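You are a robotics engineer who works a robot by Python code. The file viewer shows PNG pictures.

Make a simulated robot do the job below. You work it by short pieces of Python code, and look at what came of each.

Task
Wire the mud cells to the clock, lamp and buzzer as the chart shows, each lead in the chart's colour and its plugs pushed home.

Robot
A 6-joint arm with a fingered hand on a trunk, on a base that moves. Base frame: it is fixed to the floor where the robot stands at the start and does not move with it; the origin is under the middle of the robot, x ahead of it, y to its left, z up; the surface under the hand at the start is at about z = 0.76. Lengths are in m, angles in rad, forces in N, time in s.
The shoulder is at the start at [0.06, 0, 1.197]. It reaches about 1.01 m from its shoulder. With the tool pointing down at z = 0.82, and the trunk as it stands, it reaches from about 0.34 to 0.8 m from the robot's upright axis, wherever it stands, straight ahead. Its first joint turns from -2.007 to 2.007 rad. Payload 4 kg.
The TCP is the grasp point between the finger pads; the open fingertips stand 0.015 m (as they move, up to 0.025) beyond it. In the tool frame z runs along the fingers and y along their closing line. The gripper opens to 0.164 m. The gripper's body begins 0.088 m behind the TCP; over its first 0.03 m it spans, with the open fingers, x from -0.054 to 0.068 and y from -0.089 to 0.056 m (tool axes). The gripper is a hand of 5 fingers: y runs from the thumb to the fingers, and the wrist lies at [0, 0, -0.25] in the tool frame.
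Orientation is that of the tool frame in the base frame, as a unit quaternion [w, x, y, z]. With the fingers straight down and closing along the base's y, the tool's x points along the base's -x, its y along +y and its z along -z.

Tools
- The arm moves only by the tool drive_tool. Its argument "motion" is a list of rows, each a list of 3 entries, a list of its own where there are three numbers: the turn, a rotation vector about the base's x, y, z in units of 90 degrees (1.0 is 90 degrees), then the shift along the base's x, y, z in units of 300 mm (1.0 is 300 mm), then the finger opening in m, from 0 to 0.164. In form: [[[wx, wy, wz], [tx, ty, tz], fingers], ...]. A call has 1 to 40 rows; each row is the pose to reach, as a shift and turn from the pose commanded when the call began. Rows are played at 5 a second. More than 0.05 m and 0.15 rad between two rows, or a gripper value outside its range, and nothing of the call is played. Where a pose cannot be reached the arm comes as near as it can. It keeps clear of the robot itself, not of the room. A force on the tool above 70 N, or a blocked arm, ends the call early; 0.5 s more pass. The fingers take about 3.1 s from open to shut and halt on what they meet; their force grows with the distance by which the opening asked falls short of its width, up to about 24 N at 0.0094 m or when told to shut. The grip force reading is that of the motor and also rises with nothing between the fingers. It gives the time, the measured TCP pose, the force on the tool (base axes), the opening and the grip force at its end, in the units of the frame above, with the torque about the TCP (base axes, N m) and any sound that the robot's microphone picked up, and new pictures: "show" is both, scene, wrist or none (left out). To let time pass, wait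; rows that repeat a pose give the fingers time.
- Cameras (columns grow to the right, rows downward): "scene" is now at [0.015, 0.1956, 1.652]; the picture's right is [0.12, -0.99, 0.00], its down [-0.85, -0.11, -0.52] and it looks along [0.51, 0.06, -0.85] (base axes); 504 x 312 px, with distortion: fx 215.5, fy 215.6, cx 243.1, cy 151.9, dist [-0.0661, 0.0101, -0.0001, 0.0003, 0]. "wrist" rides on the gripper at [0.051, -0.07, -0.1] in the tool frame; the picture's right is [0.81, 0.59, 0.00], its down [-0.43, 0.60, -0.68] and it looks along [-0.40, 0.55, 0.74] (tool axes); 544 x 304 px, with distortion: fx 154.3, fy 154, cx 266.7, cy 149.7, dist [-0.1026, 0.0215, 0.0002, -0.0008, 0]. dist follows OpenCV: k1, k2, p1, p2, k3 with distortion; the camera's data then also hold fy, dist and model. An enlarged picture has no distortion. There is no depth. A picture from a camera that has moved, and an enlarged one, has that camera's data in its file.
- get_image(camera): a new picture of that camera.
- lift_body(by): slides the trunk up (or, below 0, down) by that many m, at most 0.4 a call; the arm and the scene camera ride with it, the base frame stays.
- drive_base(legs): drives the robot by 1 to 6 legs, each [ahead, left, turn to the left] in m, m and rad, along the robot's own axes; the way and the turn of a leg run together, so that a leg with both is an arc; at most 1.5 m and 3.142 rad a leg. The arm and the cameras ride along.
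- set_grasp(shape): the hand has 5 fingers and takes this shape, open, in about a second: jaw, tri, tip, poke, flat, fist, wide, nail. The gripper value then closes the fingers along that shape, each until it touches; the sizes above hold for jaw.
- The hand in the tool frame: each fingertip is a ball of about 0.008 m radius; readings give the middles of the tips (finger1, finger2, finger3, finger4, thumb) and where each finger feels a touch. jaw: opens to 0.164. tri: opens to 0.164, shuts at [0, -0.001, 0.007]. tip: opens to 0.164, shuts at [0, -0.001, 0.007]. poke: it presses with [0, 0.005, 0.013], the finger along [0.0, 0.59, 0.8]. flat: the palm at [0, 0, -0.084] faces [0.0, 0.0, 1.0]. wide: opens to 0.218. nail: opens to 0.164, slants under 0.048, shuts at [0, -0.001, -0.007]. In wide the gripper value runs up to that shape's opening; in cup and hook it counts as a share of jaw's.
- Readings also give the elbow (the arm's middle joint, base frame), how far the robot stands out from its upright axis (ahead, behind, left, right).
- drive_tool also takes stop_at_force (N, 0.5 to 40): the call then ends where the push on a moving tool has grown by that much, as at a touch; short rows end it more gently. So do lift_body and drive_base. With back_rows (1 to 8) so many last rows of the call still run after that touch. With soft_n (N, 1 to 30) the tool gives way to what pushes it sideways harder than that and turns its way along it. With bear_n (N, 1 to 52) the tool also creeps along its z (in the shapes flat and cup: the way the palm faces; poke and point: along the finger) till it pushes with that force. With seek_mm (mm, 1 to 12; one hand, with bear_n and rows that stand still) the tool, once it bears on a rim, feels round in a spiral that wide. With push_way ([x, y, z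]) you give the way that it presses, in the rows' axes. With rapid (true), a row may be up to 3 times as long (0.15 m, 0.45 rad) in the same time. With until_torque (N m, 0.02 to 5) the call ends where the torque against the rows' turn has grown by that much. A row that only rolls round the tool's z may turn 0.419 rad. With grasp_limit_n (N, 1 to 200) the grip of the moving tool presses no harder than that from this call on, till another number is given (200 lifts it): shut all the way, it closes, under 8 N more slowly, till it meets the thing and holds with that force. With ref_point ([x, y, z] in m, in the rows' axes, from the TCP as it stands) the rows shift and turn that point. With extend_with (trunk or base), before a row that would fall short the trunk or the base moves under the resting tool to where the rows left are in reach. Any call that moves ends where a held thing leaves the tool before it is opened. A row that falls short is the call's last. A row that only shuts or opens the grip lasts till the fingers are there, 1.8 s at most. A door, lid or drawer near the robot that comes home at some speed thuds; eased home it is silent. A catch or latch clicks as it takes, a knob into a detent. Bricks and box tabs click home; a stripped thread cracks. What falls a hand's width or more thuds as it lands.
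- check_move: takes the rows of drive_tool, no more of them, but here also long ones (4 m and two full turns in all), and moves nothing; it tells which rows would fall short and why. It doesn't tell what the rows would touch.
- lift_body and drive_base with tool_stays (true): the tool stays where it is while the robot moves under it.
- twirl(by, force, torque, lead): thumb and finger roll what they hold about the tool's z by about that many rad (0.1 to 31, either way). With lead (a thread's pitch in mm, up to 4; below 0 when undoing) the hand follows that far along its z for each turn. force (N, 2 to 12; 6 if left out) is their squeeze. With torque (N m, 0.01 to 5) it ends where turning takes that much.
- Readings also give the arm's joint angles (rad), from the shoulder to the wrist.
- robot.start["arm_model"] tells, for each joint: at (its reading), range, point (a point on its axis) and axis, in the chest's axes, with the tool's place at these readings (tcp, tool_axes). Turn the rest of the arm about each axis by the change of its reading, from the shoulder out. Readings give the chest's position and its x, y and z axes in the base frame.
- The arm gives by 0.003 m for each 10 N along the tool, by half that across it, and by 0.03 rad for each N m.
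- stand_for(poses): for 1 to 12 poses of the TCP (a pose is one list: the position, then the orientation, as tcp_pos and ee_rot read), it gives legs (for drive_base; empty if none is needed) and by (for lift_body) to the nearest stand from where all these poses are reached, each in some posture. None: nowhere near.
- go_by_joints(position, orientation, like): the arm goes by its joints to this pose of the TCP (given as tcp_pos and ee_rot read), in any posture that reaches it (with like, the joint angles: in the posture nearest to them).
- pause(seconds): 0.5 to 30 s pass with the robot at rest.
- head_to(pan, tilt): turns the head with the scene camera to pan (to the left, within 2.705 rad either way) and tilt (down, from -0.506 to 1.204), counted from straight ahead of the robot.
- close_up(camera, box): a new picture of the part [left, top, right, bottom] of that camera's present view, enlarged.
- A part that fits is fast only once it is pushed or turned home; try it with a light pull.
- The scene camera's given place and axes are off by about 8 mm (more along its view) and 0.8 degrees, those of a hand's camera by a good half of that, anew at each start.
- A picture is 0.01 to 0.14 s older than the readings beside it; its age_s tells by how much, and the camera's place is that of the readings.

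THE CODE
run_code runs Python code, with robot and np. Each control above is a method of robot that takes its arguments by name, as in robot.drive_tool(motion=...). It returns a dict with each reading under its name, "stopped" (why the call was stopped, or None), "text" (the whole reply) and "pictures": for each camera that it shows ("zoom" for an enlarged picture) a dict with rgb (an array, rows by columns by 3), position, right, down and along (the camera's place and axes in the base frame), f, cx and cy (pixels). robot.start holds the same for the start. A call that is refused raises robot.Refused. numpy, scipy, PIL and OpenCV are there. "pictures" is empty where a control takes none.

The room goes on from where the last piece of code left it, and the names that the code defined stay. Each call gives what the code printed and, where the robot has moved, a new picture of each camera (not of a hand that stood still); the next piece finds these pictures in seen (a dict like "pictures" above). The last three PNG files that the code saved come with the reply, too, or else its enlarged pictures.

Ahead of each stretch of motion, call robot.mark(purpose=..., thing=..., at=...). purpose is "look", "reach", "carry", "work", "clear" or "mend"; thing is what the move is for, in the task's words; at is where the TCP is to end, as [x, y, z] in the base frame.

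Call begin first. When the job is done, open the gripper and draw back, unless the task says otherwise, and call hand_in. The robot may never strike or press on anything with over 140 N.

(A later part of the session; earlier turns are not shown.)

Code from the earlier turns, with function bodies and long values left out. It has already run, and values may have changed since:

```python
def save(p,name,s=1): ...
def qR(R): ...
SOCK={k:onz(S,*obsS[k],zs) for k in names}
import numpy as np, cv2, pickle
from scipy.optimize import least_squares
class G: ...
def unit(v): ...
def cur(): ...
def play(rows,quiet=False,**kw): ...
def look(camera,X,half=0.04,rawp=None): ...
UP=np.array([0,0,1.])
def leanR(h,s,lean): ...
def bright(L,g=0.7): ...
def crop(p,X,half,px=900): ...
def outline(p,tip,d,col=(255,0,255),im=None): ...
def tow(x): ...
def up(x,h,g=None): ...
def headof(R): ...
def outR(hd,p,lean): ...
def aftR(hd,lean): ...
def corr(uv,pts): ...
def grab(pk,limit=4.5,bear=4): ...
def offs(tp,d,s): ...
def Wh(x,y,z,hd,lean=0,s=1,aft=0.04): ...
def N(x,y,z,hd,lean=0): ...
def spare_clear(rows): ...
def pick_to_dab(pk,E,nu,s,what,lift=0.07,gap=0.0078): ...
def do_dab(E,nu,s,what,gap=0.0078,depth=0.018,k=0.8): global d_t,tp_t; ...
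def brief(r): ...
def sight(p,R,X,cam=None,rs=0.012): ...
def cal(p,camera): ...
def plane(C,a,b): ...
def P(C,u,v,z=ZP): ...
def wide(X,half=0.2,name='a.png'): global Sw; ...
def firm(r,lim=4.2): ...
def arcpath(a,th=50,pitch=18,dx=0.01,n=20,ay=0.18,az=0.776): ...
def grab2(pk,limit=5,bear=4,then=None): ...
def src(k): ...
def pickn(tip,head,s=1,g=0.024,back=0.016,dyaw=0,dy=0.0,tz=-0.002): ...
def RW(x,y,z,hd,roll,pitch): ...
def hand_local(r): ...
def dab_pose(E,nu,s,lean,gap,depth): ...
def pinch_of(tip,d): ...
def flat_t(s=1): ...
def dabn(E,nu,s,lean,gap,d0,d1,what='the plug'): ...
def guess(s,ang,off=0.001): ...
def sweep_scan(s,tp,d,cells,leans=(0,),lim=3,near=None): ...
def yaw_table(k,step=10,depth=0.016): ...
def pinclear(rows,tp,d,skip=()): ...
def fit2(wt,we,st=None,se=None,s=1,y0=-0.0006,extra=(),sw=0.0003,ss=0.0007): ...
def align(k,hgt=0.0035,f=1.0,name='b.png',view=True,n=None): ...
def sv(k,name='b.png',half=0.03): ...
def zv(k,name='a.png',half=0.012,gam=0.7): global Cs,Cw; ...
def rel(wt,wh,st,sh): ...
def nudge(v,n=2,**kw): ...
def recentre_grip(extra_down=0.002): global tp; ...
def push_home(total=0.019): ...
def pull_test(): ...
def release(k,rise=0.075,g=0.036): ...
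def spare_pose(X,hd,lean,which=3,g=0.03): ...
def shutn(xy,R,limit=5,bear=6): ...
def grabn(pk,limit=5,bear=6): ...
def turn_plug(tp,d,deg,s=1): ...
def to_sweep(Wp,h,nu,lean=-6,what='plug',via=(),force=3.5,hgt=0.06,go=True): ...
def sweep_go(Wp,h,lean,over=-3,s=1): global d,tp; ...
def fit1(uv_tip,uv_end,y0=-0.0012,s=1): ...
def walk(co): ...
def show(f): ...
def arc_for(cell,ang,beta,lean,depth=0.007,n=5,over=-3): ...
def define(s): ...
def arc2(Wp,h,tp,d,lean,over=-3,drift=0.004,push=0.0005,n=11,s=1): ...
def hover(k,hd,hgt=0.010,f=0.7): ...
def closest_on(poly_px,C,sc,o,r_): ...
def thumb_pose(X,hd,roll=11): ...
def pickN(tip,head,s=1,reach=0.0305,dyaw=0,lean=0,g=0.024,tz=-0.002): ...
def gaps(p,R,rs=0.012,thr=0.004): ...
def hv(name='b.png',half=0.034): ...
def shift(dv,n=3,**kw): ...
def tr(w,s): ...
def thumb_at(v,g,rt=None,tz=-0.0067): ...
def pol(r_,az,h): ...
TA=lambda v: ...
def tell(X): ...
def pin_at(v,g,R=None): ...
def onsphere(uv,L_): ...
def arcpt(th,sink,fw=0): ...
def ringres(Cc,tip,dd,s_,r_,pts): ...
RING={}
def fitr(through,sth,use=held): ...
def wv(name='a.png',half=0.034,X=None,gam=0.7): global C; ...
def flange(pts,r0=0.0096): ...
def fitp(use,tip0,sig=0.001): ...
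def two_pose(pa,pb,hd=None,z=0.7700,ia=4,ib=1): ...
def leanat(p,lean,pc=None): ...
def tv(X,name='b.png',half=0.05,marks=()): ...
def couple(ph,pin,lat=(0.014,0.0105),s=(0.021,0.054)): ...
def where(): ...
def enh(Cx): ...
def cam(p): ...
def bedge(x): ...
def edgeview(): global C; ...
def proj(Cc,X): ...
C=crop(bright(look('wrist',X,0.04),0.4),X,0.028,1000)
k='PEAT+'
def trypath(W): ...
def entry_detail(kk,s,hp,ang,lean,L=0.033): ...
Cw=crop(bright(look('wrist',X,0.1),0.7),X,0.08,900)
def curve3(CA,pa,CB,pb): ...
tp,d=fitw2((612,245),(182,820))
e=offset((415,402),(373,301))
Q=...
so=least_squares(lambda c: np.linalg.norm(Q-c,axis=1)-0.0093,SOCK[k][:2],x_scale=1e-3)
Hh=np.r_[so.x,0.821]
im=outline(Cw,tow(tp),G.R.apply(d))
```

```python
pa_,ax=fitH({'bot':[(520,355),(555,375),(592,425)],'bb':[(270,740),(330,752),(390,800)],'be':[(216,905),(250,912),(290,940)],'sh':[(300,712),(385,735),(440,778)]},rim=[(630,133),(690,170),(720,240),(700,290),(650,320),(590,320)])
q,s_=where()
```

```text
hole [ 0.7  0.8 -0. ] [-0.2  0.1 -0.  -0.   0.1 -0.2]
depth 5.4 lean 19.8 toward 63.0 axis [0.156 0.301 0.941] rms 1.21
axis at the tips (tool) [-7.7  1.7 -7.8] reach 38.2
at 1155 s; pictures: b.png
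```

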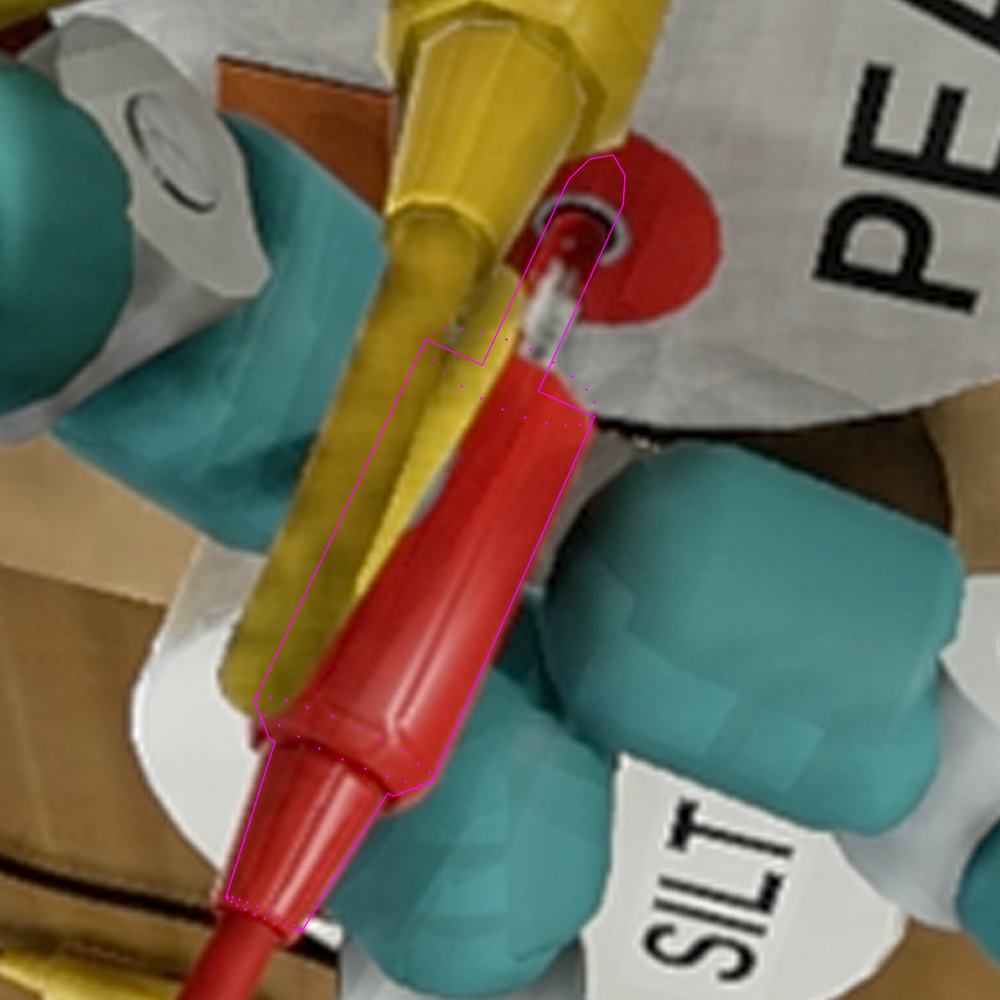

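```python
for qq in ((-0.0043,-0.0012,-0.007),(-0.0055,-0.001,-0.007)):
    v=tow(np.array(qq))-Hh; ax=unit(v); print((v*1000).round(1),ax.round(3),np.degrees(np.arccos(ax[2])).round(1),np.degrees(np.arctan2(ax[1],ax[0])).round(0))
ax=unit(tow(np.array((-0.005,-0.001,-0.007)))-Hh)
ims=[outline(C,Hh-ax*dp,-ax) for dp in (0.003,0.0045)]
save(np.hstack(ims),'b.png')
```

```text
[ 4.6  5.5 29. ] [0.153 0.183 0.971] 13.8 50.0
[ 5.4  6.3 29.4] [0.175 0.207 0.962] 15.7 50.0
at 1155 s; pictures: b.png
```

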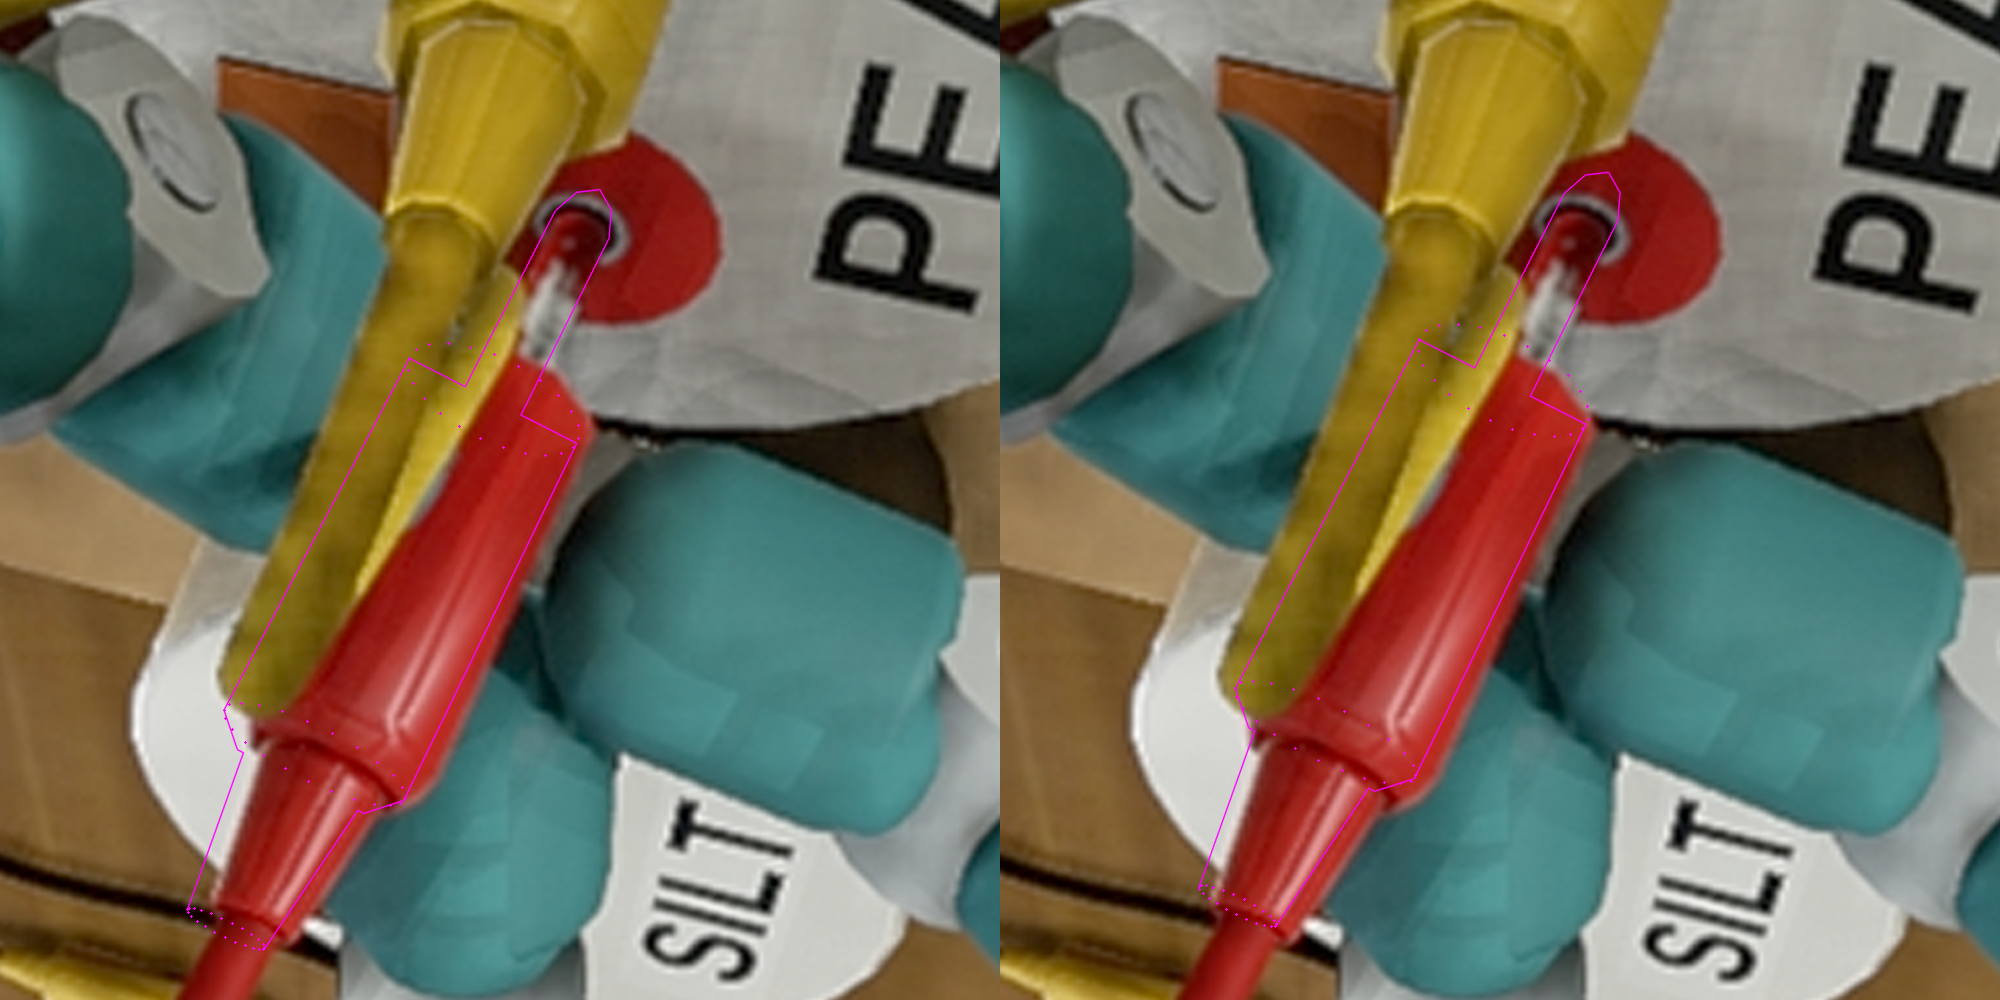

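```python
define('''
def start2(sd,grip1=5,down=0.005):
    """firms the pinch, straightens the plug by the shift sd and pushes it into the spring"""
    a=cur();sd=np.array(sd,float)
    robot.mark(purpose='work',thing='push the plug into '+k.replace('-','−'),at=[float(v) for v in a[0]+sd-UP*down])
    r=play([(a[0],a[1],0.0),(a[0]+sd*0.3-UP*0.0003,a[1],0.0),(a[0]+sd*0.6-UP*0.0007,a[1],0.0),(a[0]+sd*0.9-UP*0.0013,a[1],0.0),(a[0]+sd-UP*0.0018,a[1],0.0)],stop_at_force=6,grasp_limit_n=grip1)
    t=r.get('touch') or [None]*5
    if r['stopped'] or t[4] is None or r['finger_gap']<0.005: print('CHECK');big();return r
    r=play([(a[0]+sd-UP*z_,a[1],0.0) for z_ in (0.002,0.0035,down,down,down)],stop_at_force=8,grasp_limit_n=9)
    print('   ',r.get('mean force'),G.tips[[1,2,4]].round(4).tolist());big();return r
''')
r=start2((-0.0035,-0.0042,0))
```

```text
1157.1  tcp [0.4973, 0.3083, 0.8397] F [1.1, 1.1, 1.9] gap 0.0089 4.5 touch [None, [0.0029, 0.0046, -0.0052], [-0.0049, 0.0064, -0.0085], None, [-0.0002, -0.0073, -0.0053]]  j [-0.09, 0.16, 2.37, 0.53, 0.37, -2.62]
    off target mm [-0.3  1.6 -1.7] deg [ 0.08 -0.08 -0.13]
1158.7  tcp [0.497, 0.3072, 0.8365] F [1.1, -1.8, 2.9] gap 0.009 8.9 touch [None, [0.003, 0.0042, -0.0038], [-0.0041, 0.0058, -0.0072], None, [-0.0009, -0.0071, -0.0051]]  j [-0.09, 0.17, 2.37, 0.54, 0.36, -2.63]
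    off target mm [-0.6  0.5 -1.7] deg [ 0.1  -0.07 -0.24]
    [0.65, 0.17, 3.02] [[0.0061, 0.0089, -0.008], [-0.0064, 0.0103, -0.0084], [-0.0004, -0.0121, -0.0073]]
at 1159 s; pictures: scene, wrist, a.png
```

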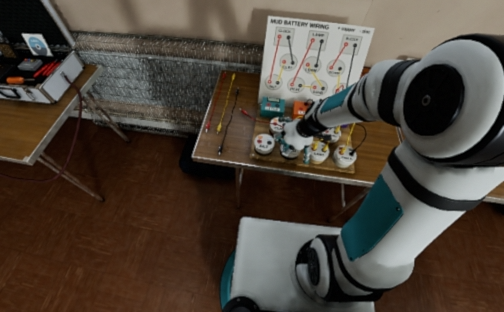

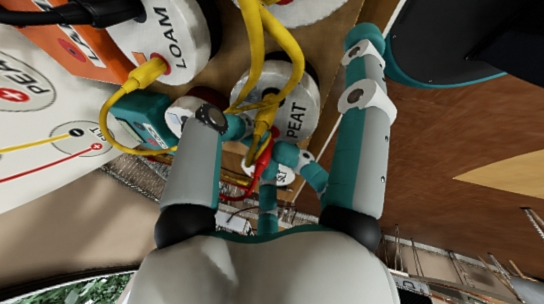

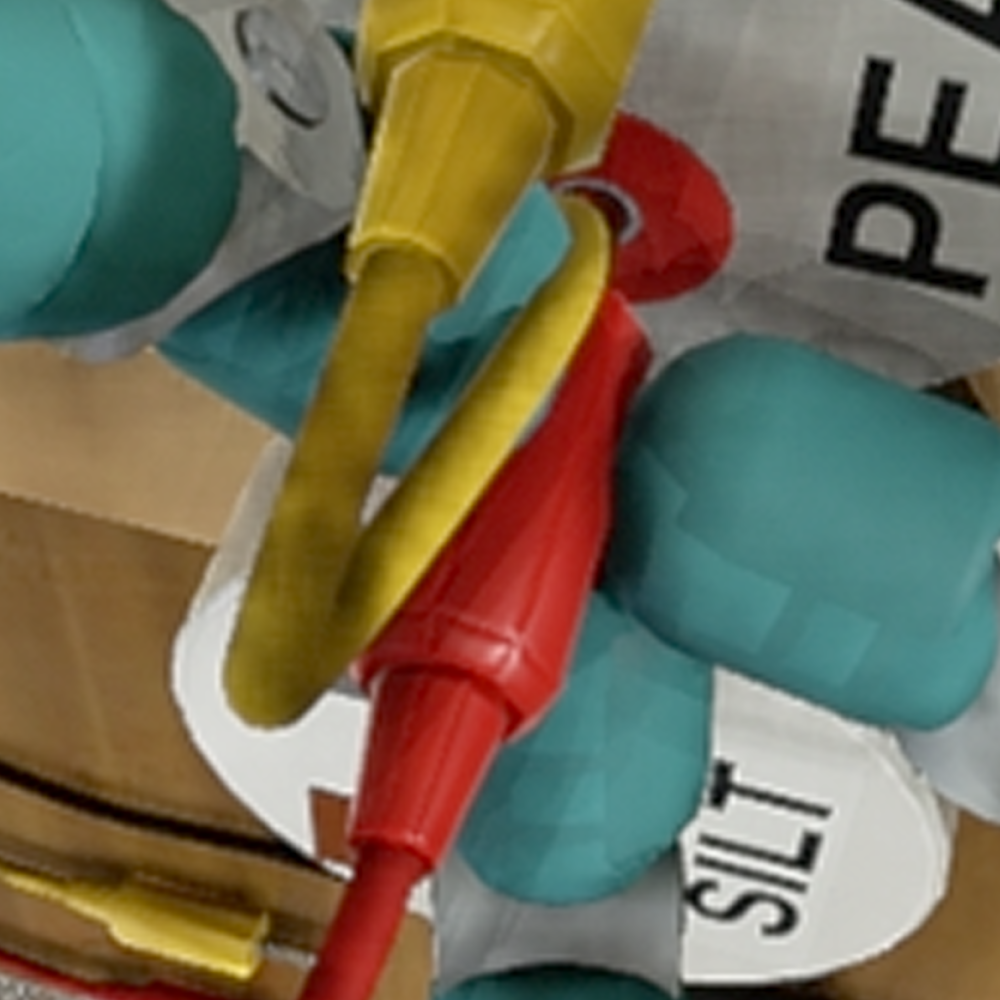

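```python
pa_,ax=fitH({'bot':[(610,290),(635,312),(652,352)],'sh':[(420,622),(520,635),(560,682)],'bb':[(370,668),(450,668),(510,712)],'be':[(352,838),(395,843),(432,866)]},rim=[(615,112),(680,140),(725,195),(735,225),(710,275),(665,298),(635,300)],depth=0.006)
q,s_=where()
print('tips over',((tow(G.tips)[:,2]-0.821)*1000).round(1))
pc=np.array([0,-0.001,G.tz]); print('pinch - hole',((tow(pc)-Hh)*1000).round(1),headof(G.R))
G.spare='hard'
for z_ in (0.011,0.013):
  for ln in (6,9,12,19):
    R_=leanR(headof(G.R),1,ln); print(z_,ln,gaps(SOCK[k]+UP*z_-R_.apply(pc),R_,rs=0.010,thr=0.005))
G.spare='now'
```

```text
hole [ 0.5 -0.1 -0. ] [-0.3  0.  -0.   0.2 -0.1 -0.  -0.2]
depth 8.6 lean 4.9 toward 103.0 axis [-0.019  0.083  0.996] rms 0.85
axis at the tips (tool) [-4.2 -0.7 -7.8] reach 32.9
tips over [-18.7  21.1  25.5  40.6  22.5]
pinch - hole [-3.3 -0.7 22.9] -142.25418780565718
0.011 6 PEAT/tip1 1.7,PEAT/tip2 3.3,PEAT/tip4 2.5,CLAY/spare3 0.1
0.011 9 PEAT/fin1 4.5,PEAT/tip1 1.3,PEAT/tip2 3.7,PEAT/tip4 2.5,CLAY/spare3 4.8
0.011 12 PEAT/fin1 3.5,PEAT/tip1 0.9,PEAT/tip2 4.1,PEAT/tip4 2.5
0.011 19 PEAT/fin1 1.2,PEAT/tip1 0.0,PEAT/tip2 5.0,PEAT/tip4 2.5
0.013 6 PEAT/tip1 3.7,PEAT/tip4 4.5,CLAY/spare3 2.1
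0.013 9 PEAT/tip1 3.3,PEAT/tip4 4.5
0.013 12 PEAT/tip1 2.9,PEAT/tip4 4.5
0.013 19 PEAT/fin1 3.2,PEAT/tip1 2.0,PEAT/tip4 4.5
at 1159 s; pictures: b.png
```

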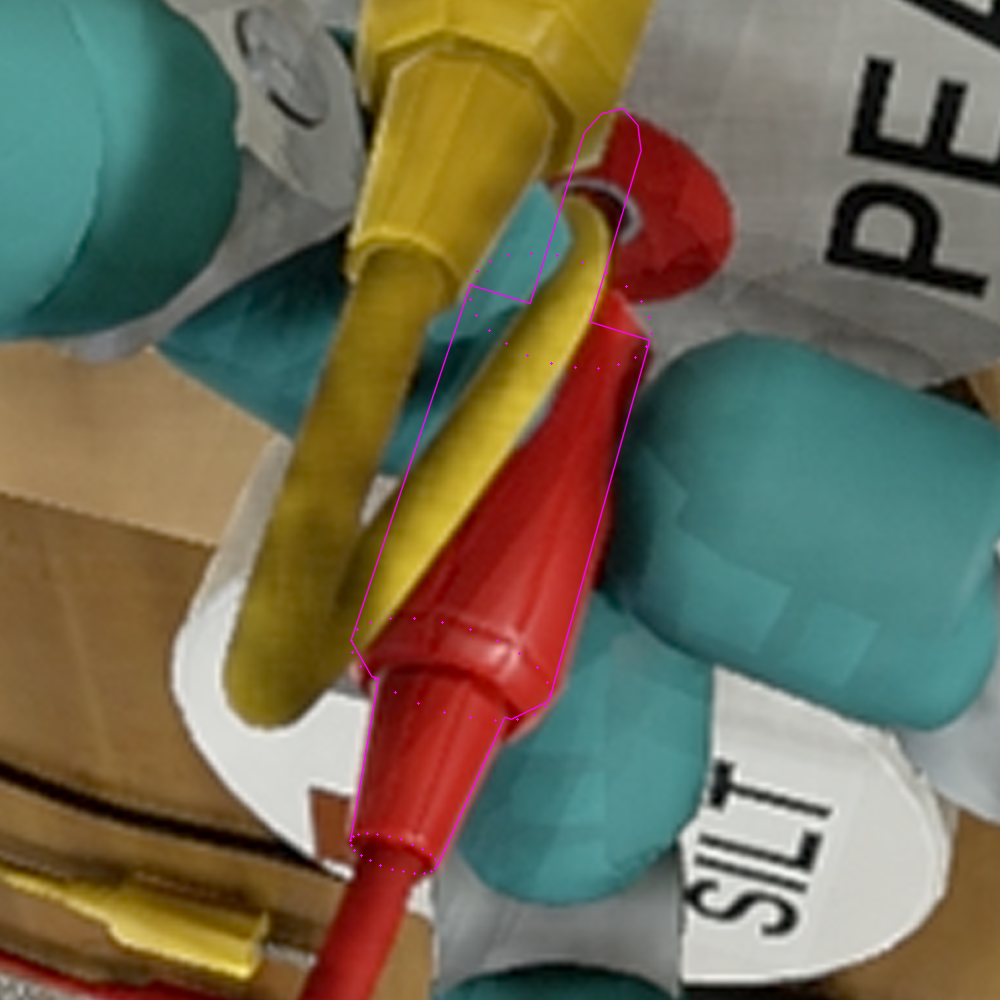

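```python
v=tow(np.array((-0.0018,-0.001,-0.0055)))-Hh; ax=unit(v); print((v*1000).round(1),ax.round(3))
for dp in (0.005,0.006,0.007,0.008,0.009):
    o=[]
    for nm,q_ in {'bot':[(610,290),(635,312),(652,352)],'bb':[(370,668),(450,668),(510,712)],'be':[(352,838),(395,843),(432,866)]}.items():
        o+=list(np.round(ringres(C,Hh-ax*dp,-ax,*RING[nm],q_),0))
    print(dp,o)
save(np.hstack([outline(C,Hh-ax*dp,-ax) for dp in (0.0065,0.008)]),'b.png')
```

```text
[-1.4  0.8 21.3] [-0.063  0.038  0.997]
0.005 [np.float64(35.0), np.float64(28.0), np.float64(11.0), np.float64(53.0), np.float64(44.0), np.float64(21.0), np.float64(58.0), np.float64(46.0), np.float64(30.0)]
0.006 [np.float64(22.0), np.float64(16.0), np.float64(1.0), np.float64(42.0), np.float64(27.0), np.float64(5.0), np.float64(45.0), np.float64(29.0), np.float64(12.0)]
0.007 [np.float64(9.0), np.float64(4.0), np.float64(-6.0), np.float64(33.0), np.float64(11.0), np.float64(-10.0), np.float64(35.0), np.float64(12.0), np.float64(-6.0)]
0.008 [np.float64(-4.0), np.float64(-7.0), np.float64(-10.0), np.float64(28.0), np.float64(-5.0), np.float64(-24.0), np.float64(31.0), np.float64(-4.0), np.float64(-12.0)]
0.009 [np.float64(-16.0), np.float64(-18.0), np.float64(-9.0), np.float64(29.0), np.float64(-21.0), np.float64(-9.0), np.float64(34.0), np.float64(-3.0), np.float64(5.0)]
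at 1159 s; pictures: b.png
```

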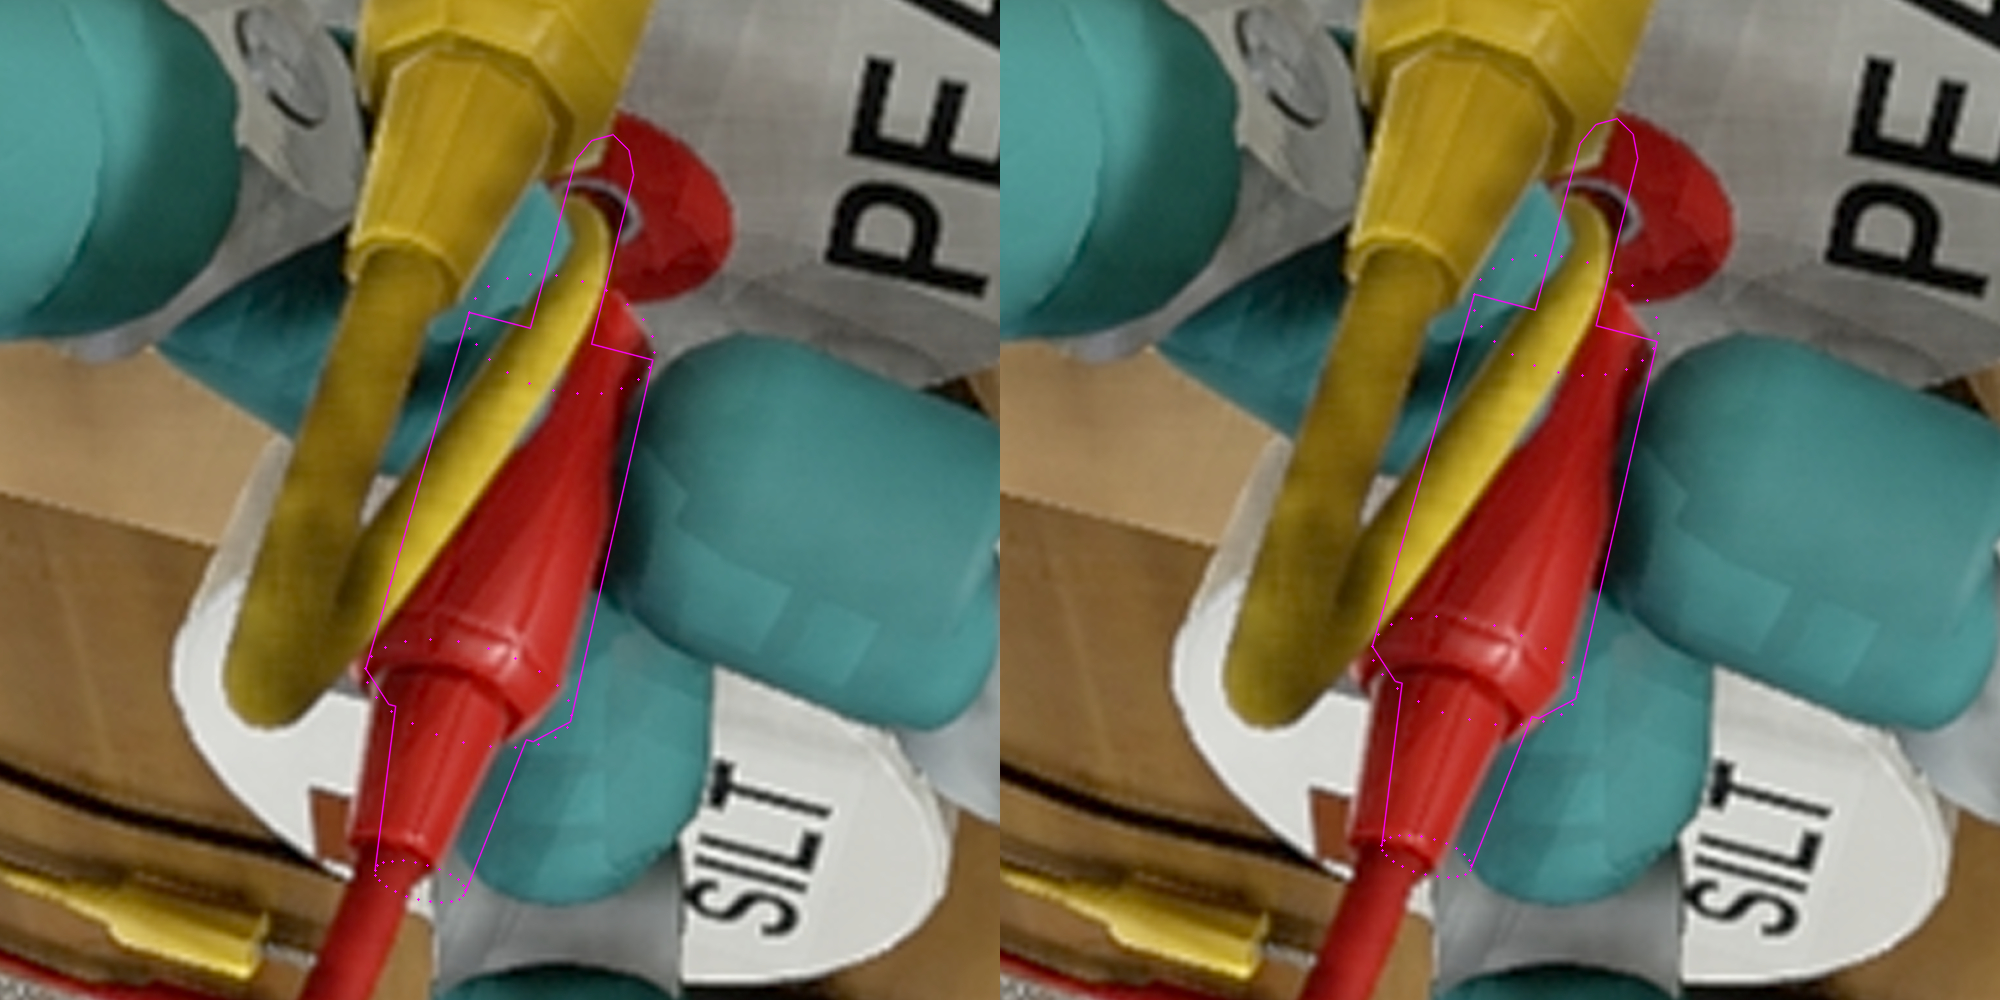

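```python
r=press(0.0133,-5,grip=20,stop=16,side=(0.0008,-0.0006,0))
print(r.get('heard'),G.tips[[1,2,4]].round(4).tolist()); big(z=0.018)
```

```text
1160.7  tcp [0.4974, 0.3066, 0.8272] F [0.7, 0.0, 13.1] gap 0.0092 20.3 touch [None, [0.0026, 0.0046, -0.0029], [-0.0042, 0.0061, -0.007], None, [-0.0013, -0.0069, -0.0043]]  j [-0.12, 0.22, 2.32, 0.32, 0.42, -2.4]
    off target mm [-0.5  0.9  2.5] deg [-0.02  0.14 -0.13]
   tips over the socket [-20.4  13.8  16.   22.7  13.4] None
None [[0.0061, 0.0096, -0.0093], [-0.007, 0.0102, -0.0083], [-0.0004, -0.0121, -0.0073]]
at 1161 s; pictures: scene, wrist, a.png
```

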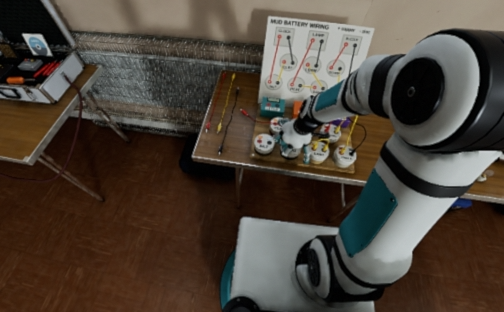

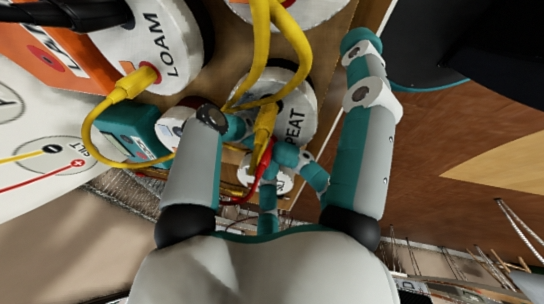

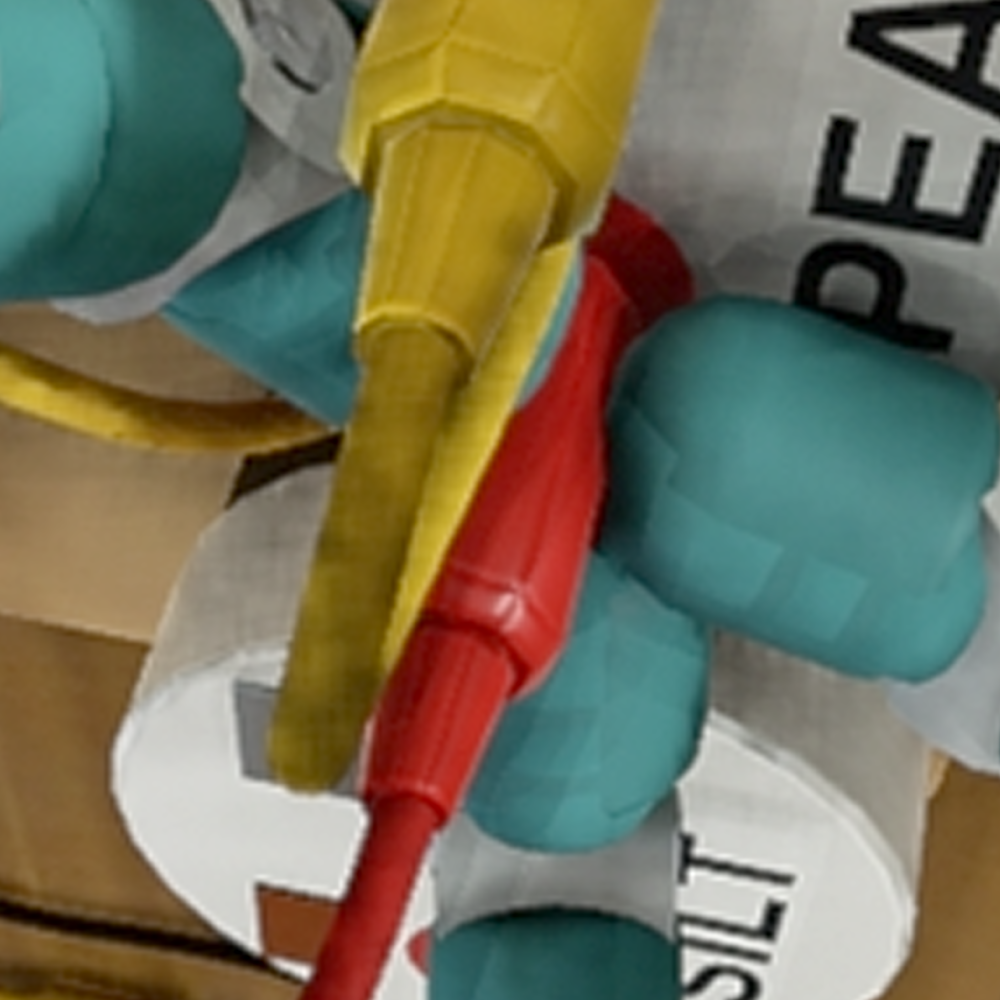

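```python
Hh=SOCK[k]+np.array((0.0005,0.0003,0))
Q=np.array([P(C,*p_,0.821)[:2] for p_ in ((612,195),(660,225),(690,268),(693,295))])
so=least_squares(lambda c: np.r_[np.linalg.norm(Q-c,axis=1)-0.0093,0.15*(c-Hh[:2])],Hh[:2],x_scale=1e-3);Hh=np.r_[so.x,0.821];print(((Hh-SOCK[k])*1000).round(1),(so.fun*1000).round(2))
rg={'bot':[(590,256),(625,293)],'sh':[(445,565),(520,590),(562,635)],'bb':[(420,622),(470,628),(515,665)],'be':[(366,797),(410,792),(445,820)]}
pa_,ax=fitH(rg,depth=0.016)
for dp in (0.014,0.015,0.016,0.017,0.018):
    print(dp,[np.round(ringres(C,Hh-UP*dp,-UP,*RING[nm],q_),0).tolist() for nm,q_ in rg.items()])
```

```text
[ 0.4  0.3 -0. ] [-0.07  0.06  0.06 -0.08 -0.02 -0.  ]
depth 16.0 lean 1.7 toward 71.0 axis [0.01  0.028 1.   ] rms 0.43
0.014 [[24.0, 13.0], [22.0, 20.0, 13.0], [19.0, 21.0, 12.0], [20.0, 25.0, 13.0]]
0.015 [[12.0, 3.0], [7.0, 6.0, 3.0], [4.0, 6.0, 0.0], [6.0, 8.0, -2.0]]
0.016 [[1.0, -7.0], [-8.0, -9.0, -4.0], [-10.0, -10.0, -9.0], [1.0, -9.0, -7.0]]
0.017 [[-11.0, -15.0], [-23.0, -23.0, -5.0], [-24.0, -25.0, -7.0], [11.0, -18.0, 7.0]]
0.018 [[-22.0, -22.0], [-37.0, -36.0, 1.0], [-24.0, -39.0, 4.0], [25.0, -2.0, 22.0]]
at 1161 s; pictures: b.png
```

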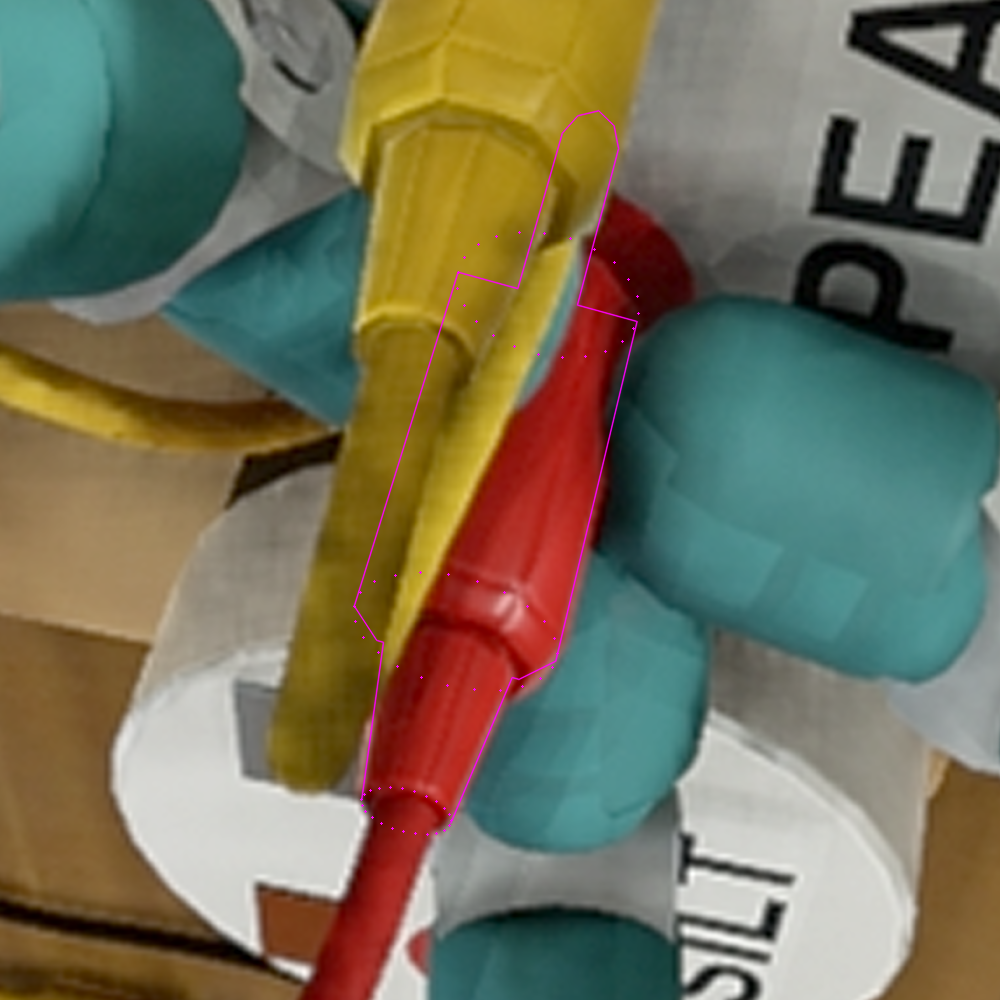

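```python
a=cur()
robot.mark(purpose='work',thing='push the plug home in PEAT+',at=[float(v) for v in a[0]-UP*0.0025])
r=play([up(a,-z_) for z_ in (0.001,0.002,0.0027,0.0027,0.0027)],stop_at_force=9,grasp_limit_n=22)
print(r.get('heard'),r.get('mean force'),((tow(G.tips)[:,2]-0.821)*1000).round(1)); big(z=0.018)
```

```text
1162.0  tcp [0.4969, 0.3063, 0.8261] F [-0.9, 1.4, 18.4] gap 0.0098 22.2 touch [None, [0.003, 0.0051, -0.0028], [-0.0049, 0.0061, -0.0062], None, [-0.0014, -0.0062, -0.0046]]  j [-0.12, 0.22, 2.32, 0.32, 0.41, -2.4]
    off target mm [-1.   0.6  4.1] deg [-0.05 -0.11 -0.15]
None [-0.75, 0.59, 17.84] [-21.2  12.6  14.8  22.   12.3]
at 1162 s; pictures: scene, wrist, a.png
```

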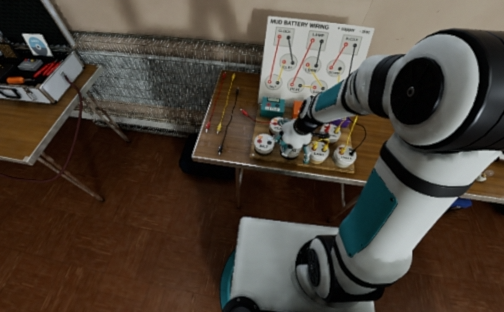

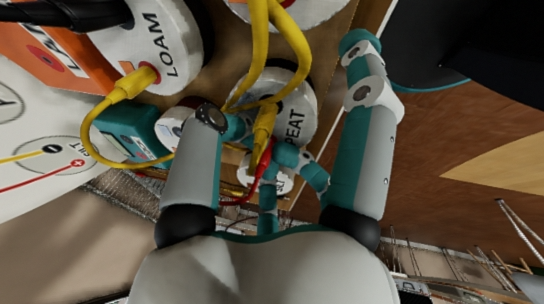

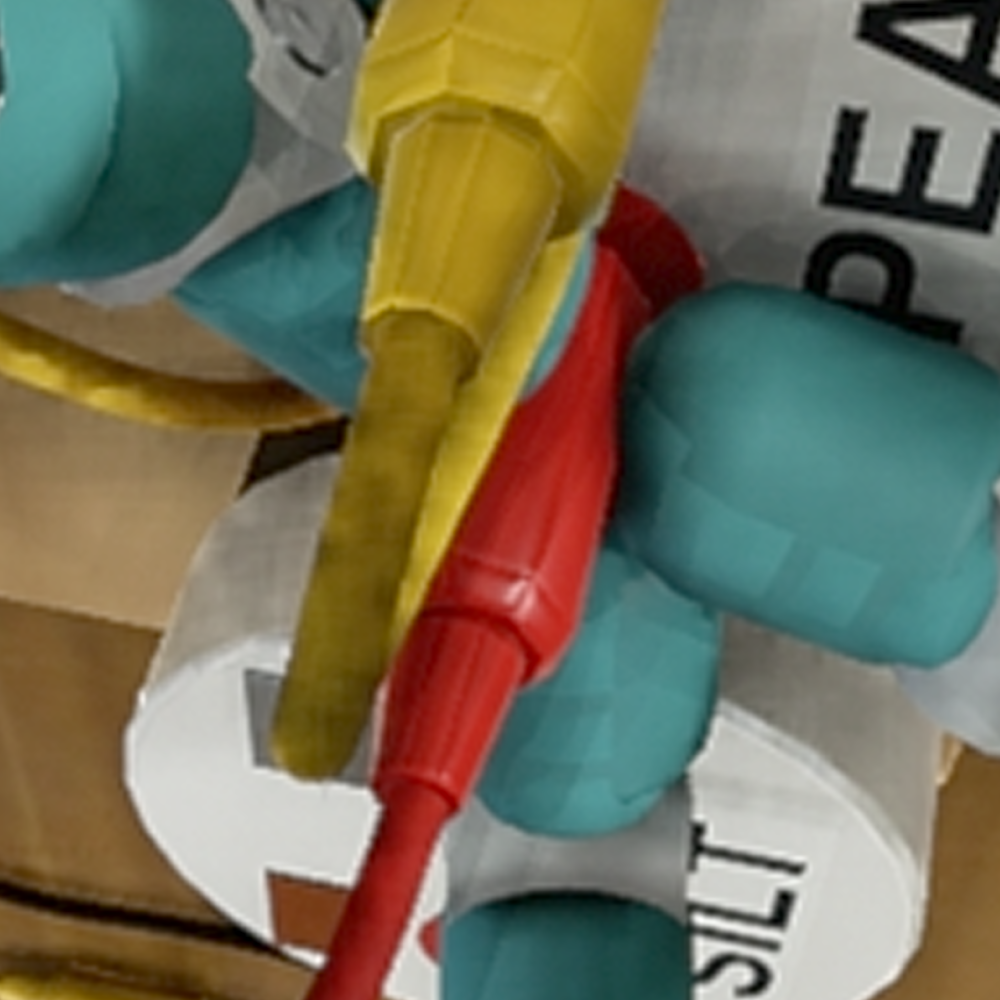

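```python
wide((0.50,0.30,0.84),0.07,'a.png')
X=SOCK[k]+UP*0.02+np.array((0.01,-0.015,0))
Cw=crop(bright(look('wrist',X,0.08),0.6),X,0.065,1000); save(Cw['rgb'],'b.png')
print(G.r['torque'],G.r['touch'])
G.spare='now'; print(gaps(G.p,G.R,rs=0.011,thr=0.008))
```

```text
[-0.01, -0.03, 0.05] [None, [0.003, 0.0051, -0.0028], [-0.0049, 0.0061, -0.0062], None, [-0.0014, -0.0062, -0.0046]]
PEAT/fin1 4.6,PEAT/tip1 2.2,PEAT/tip2 6.0,PEAT/tip4 4.1,plug P/fin4 4.0,plug P/tip4 6.0
at 1162 s; pictures: a.png, b.png
```

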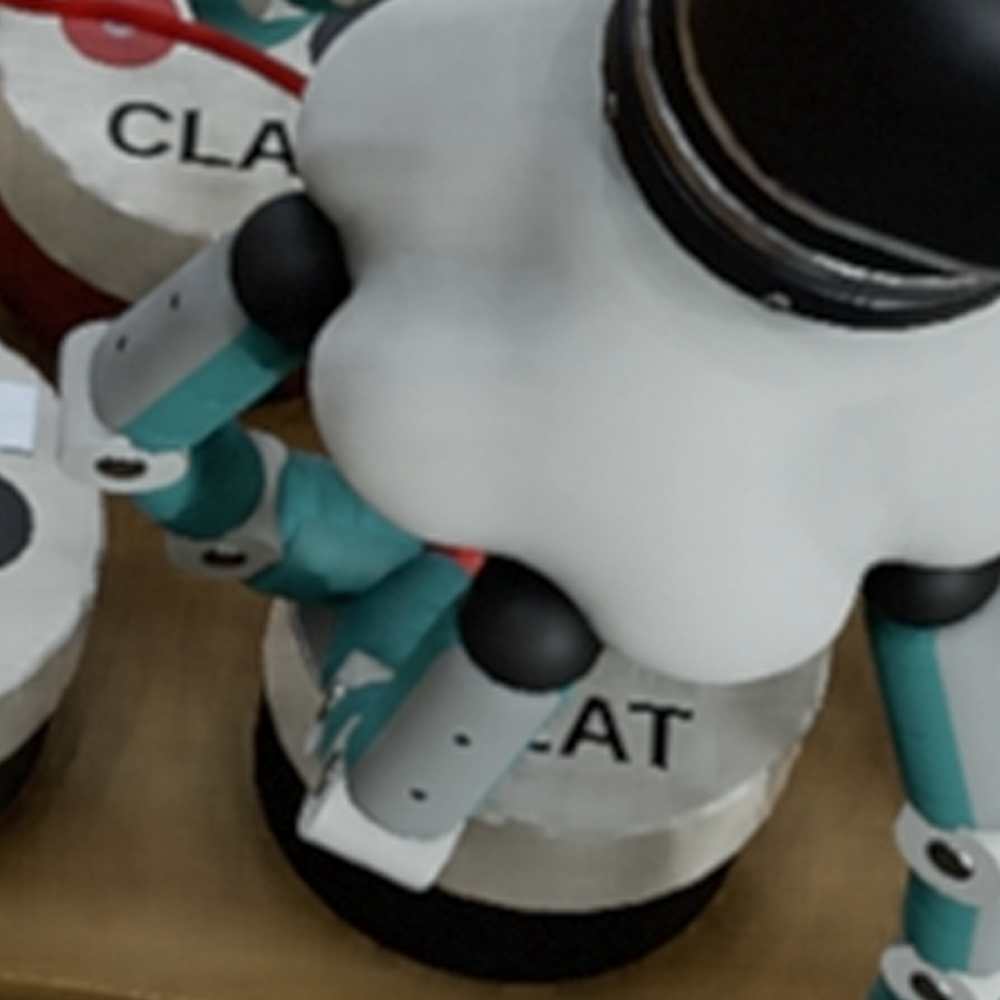

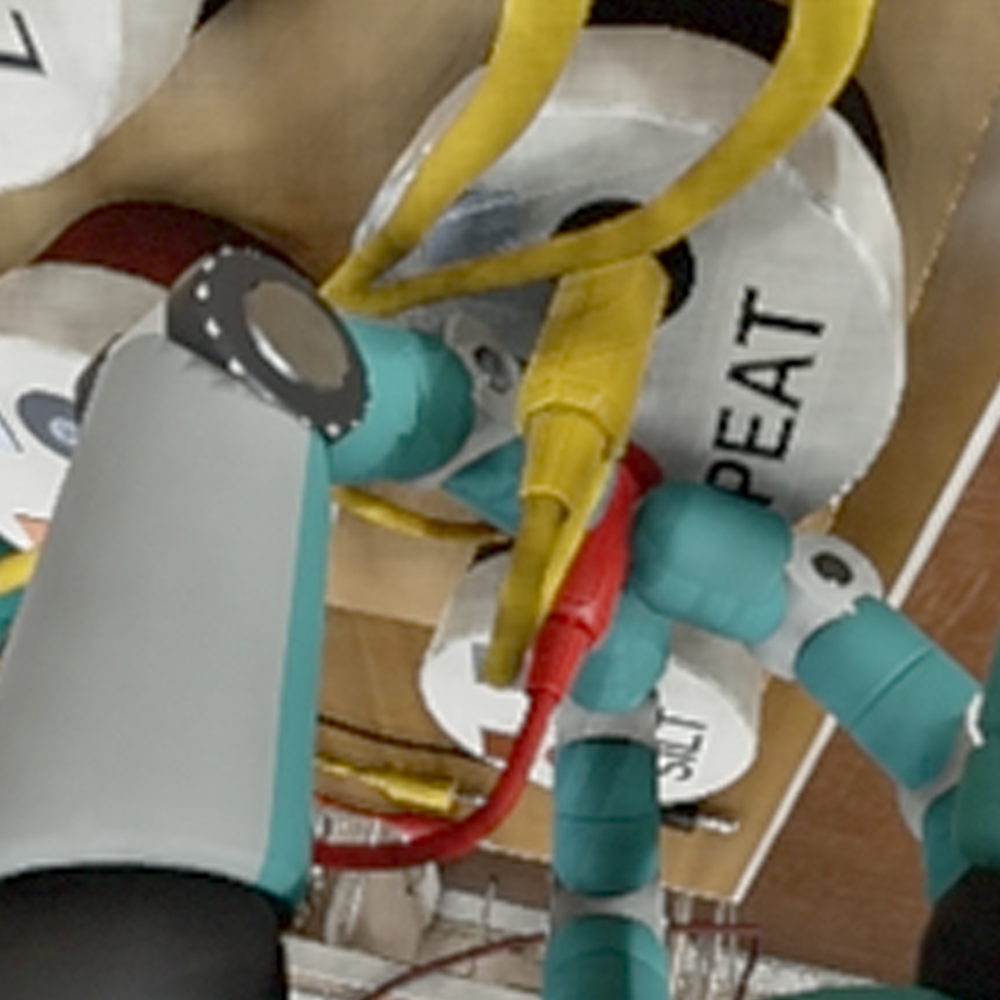

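```python
X=SOCK['PEAT-']+UP*0.018
Cn=crop(bright(look('wrist',X,0.03),0.55),X,0.02,900)
X=SOCK[k]+UP*0.003
Cf=crop(bright(look('wrist',X,0.02),0.5),X,0.014,900)
save(Cn['rgb'],'a.png'); save(Cf['rgb'],'b.png')
```

```text
at 1162 s; pictures: a.png, b.png
```

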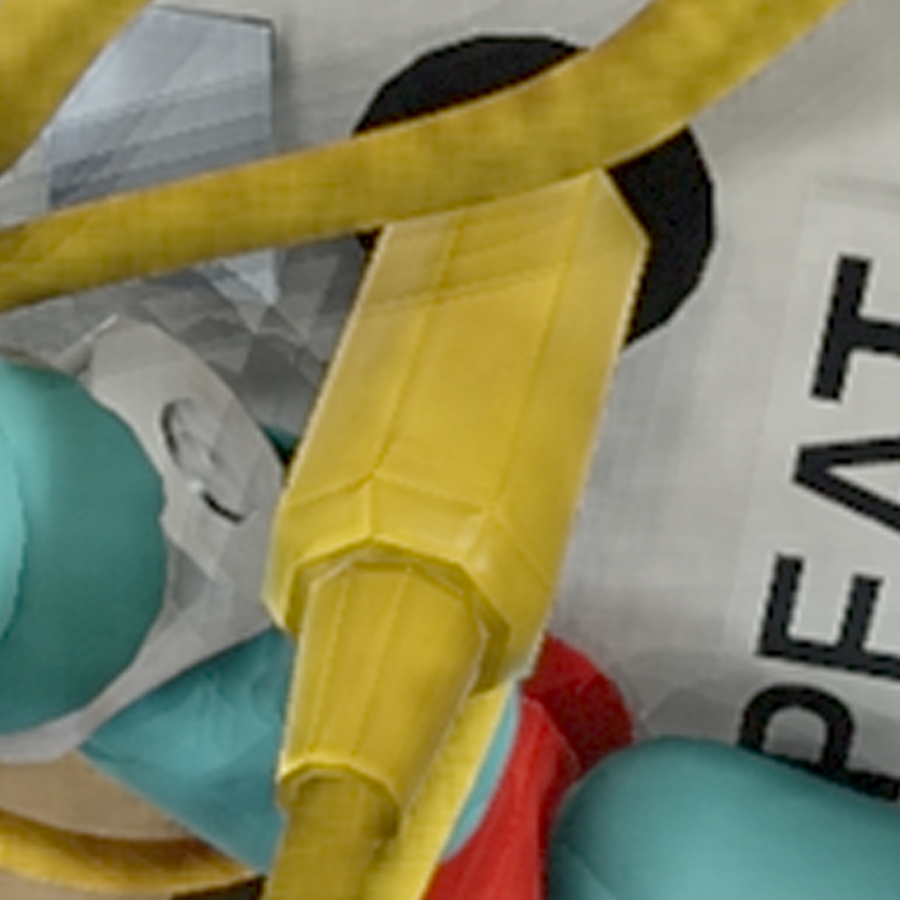

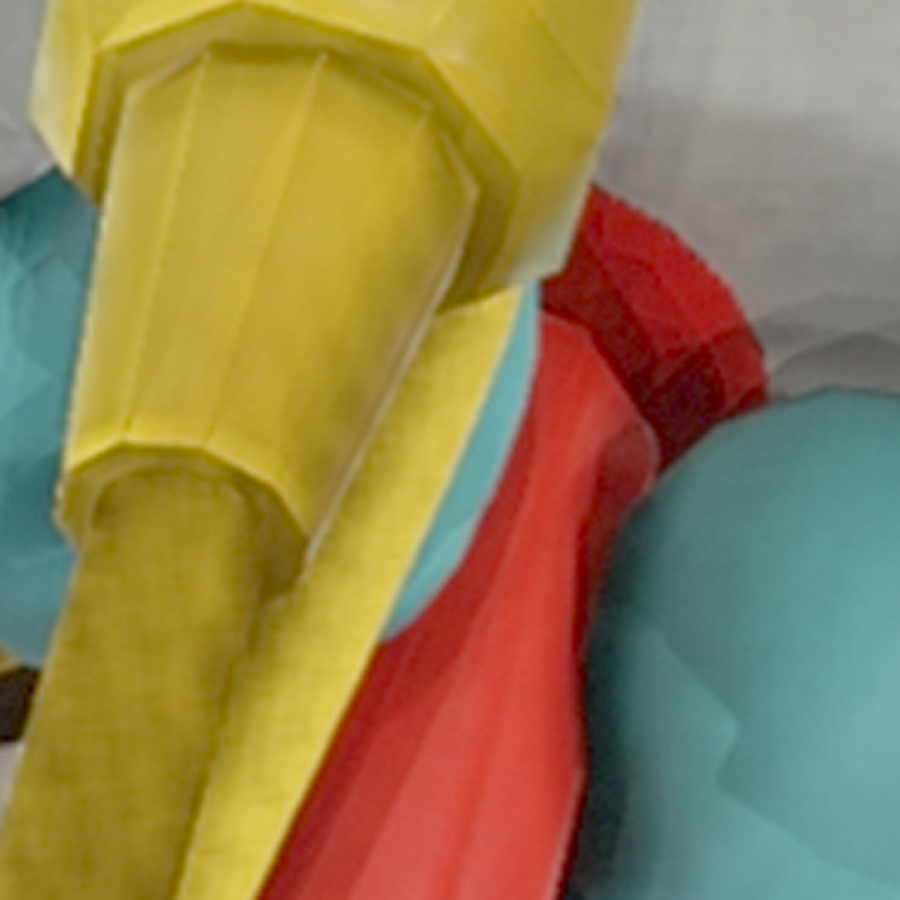

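```python
def gap_under(Cc,kk,rim,verts,prior=None):
    Q=np.array([P(Cc,*p_,0.821)[:2] for p_ in rim]);c0=SOCK[kk][:2] if prior is None else prior
    so=least_squares(lambda c: np.r_[np.linalg.norm(Q-c,axis=1)-0.0093,(0.0 if prior is None else 0.3)*(c-c0)],c0,x_scale=1e-3)
    print(kk,'hole',((so.x-SOCK[kk][:2])*1000).round(1),(so.fun*1000).round(2))
    for h_ in (0,1,2,3,4):
        print('   h',h_,[round(float(np.linalg.norm(P(Cc,*v_,0.821+h_/1000)[:2]-so.x))*1000,2) for v_ in verts])
    return so.x-SOCK[kk][:2]
o_=gap_under(Cn,'PEAT-',[(355,130),(400,72),(520,35),(580,50),(695,135),(716,220),(690,300),(635,340)],[(600,170),(648,242)])
gap_under(Cf,'PEAT+',[(595,185),(670,232),(730,290),(762,350),(768,400)],[(585,325),(655,440)],prior=SOCK['PEAT+'][:2]+o_)
```

```text
PEAT- hole [-0.1 -0.4] [-0.05 -0.1  -0.01 -0.16  0.12 -0.02  0.02 -0.25 -0.   -0.  ]
   h 0 [4.37, 6.11]
   h 1 [4.91, 6.14]
   h 2 [5.48, 6.25]
   h 3 [6.07, 6.44]
   h 4 [6.68, 6.7]
PEAT+ hole [-0.2 -0.7] [ 0.05 -0.04  0.01  0.03 -0.03 -0.02 -0.09]
   h 0 [4.28, 6.2]
   h 1 [5.1, 6.03]
   h 2 [6.0, 6.06]
   h 3 [6.95, 6.3]
   h 4 [7.93, 6.72]
at 1162 s; pictures: none, as the robot has not moved
```

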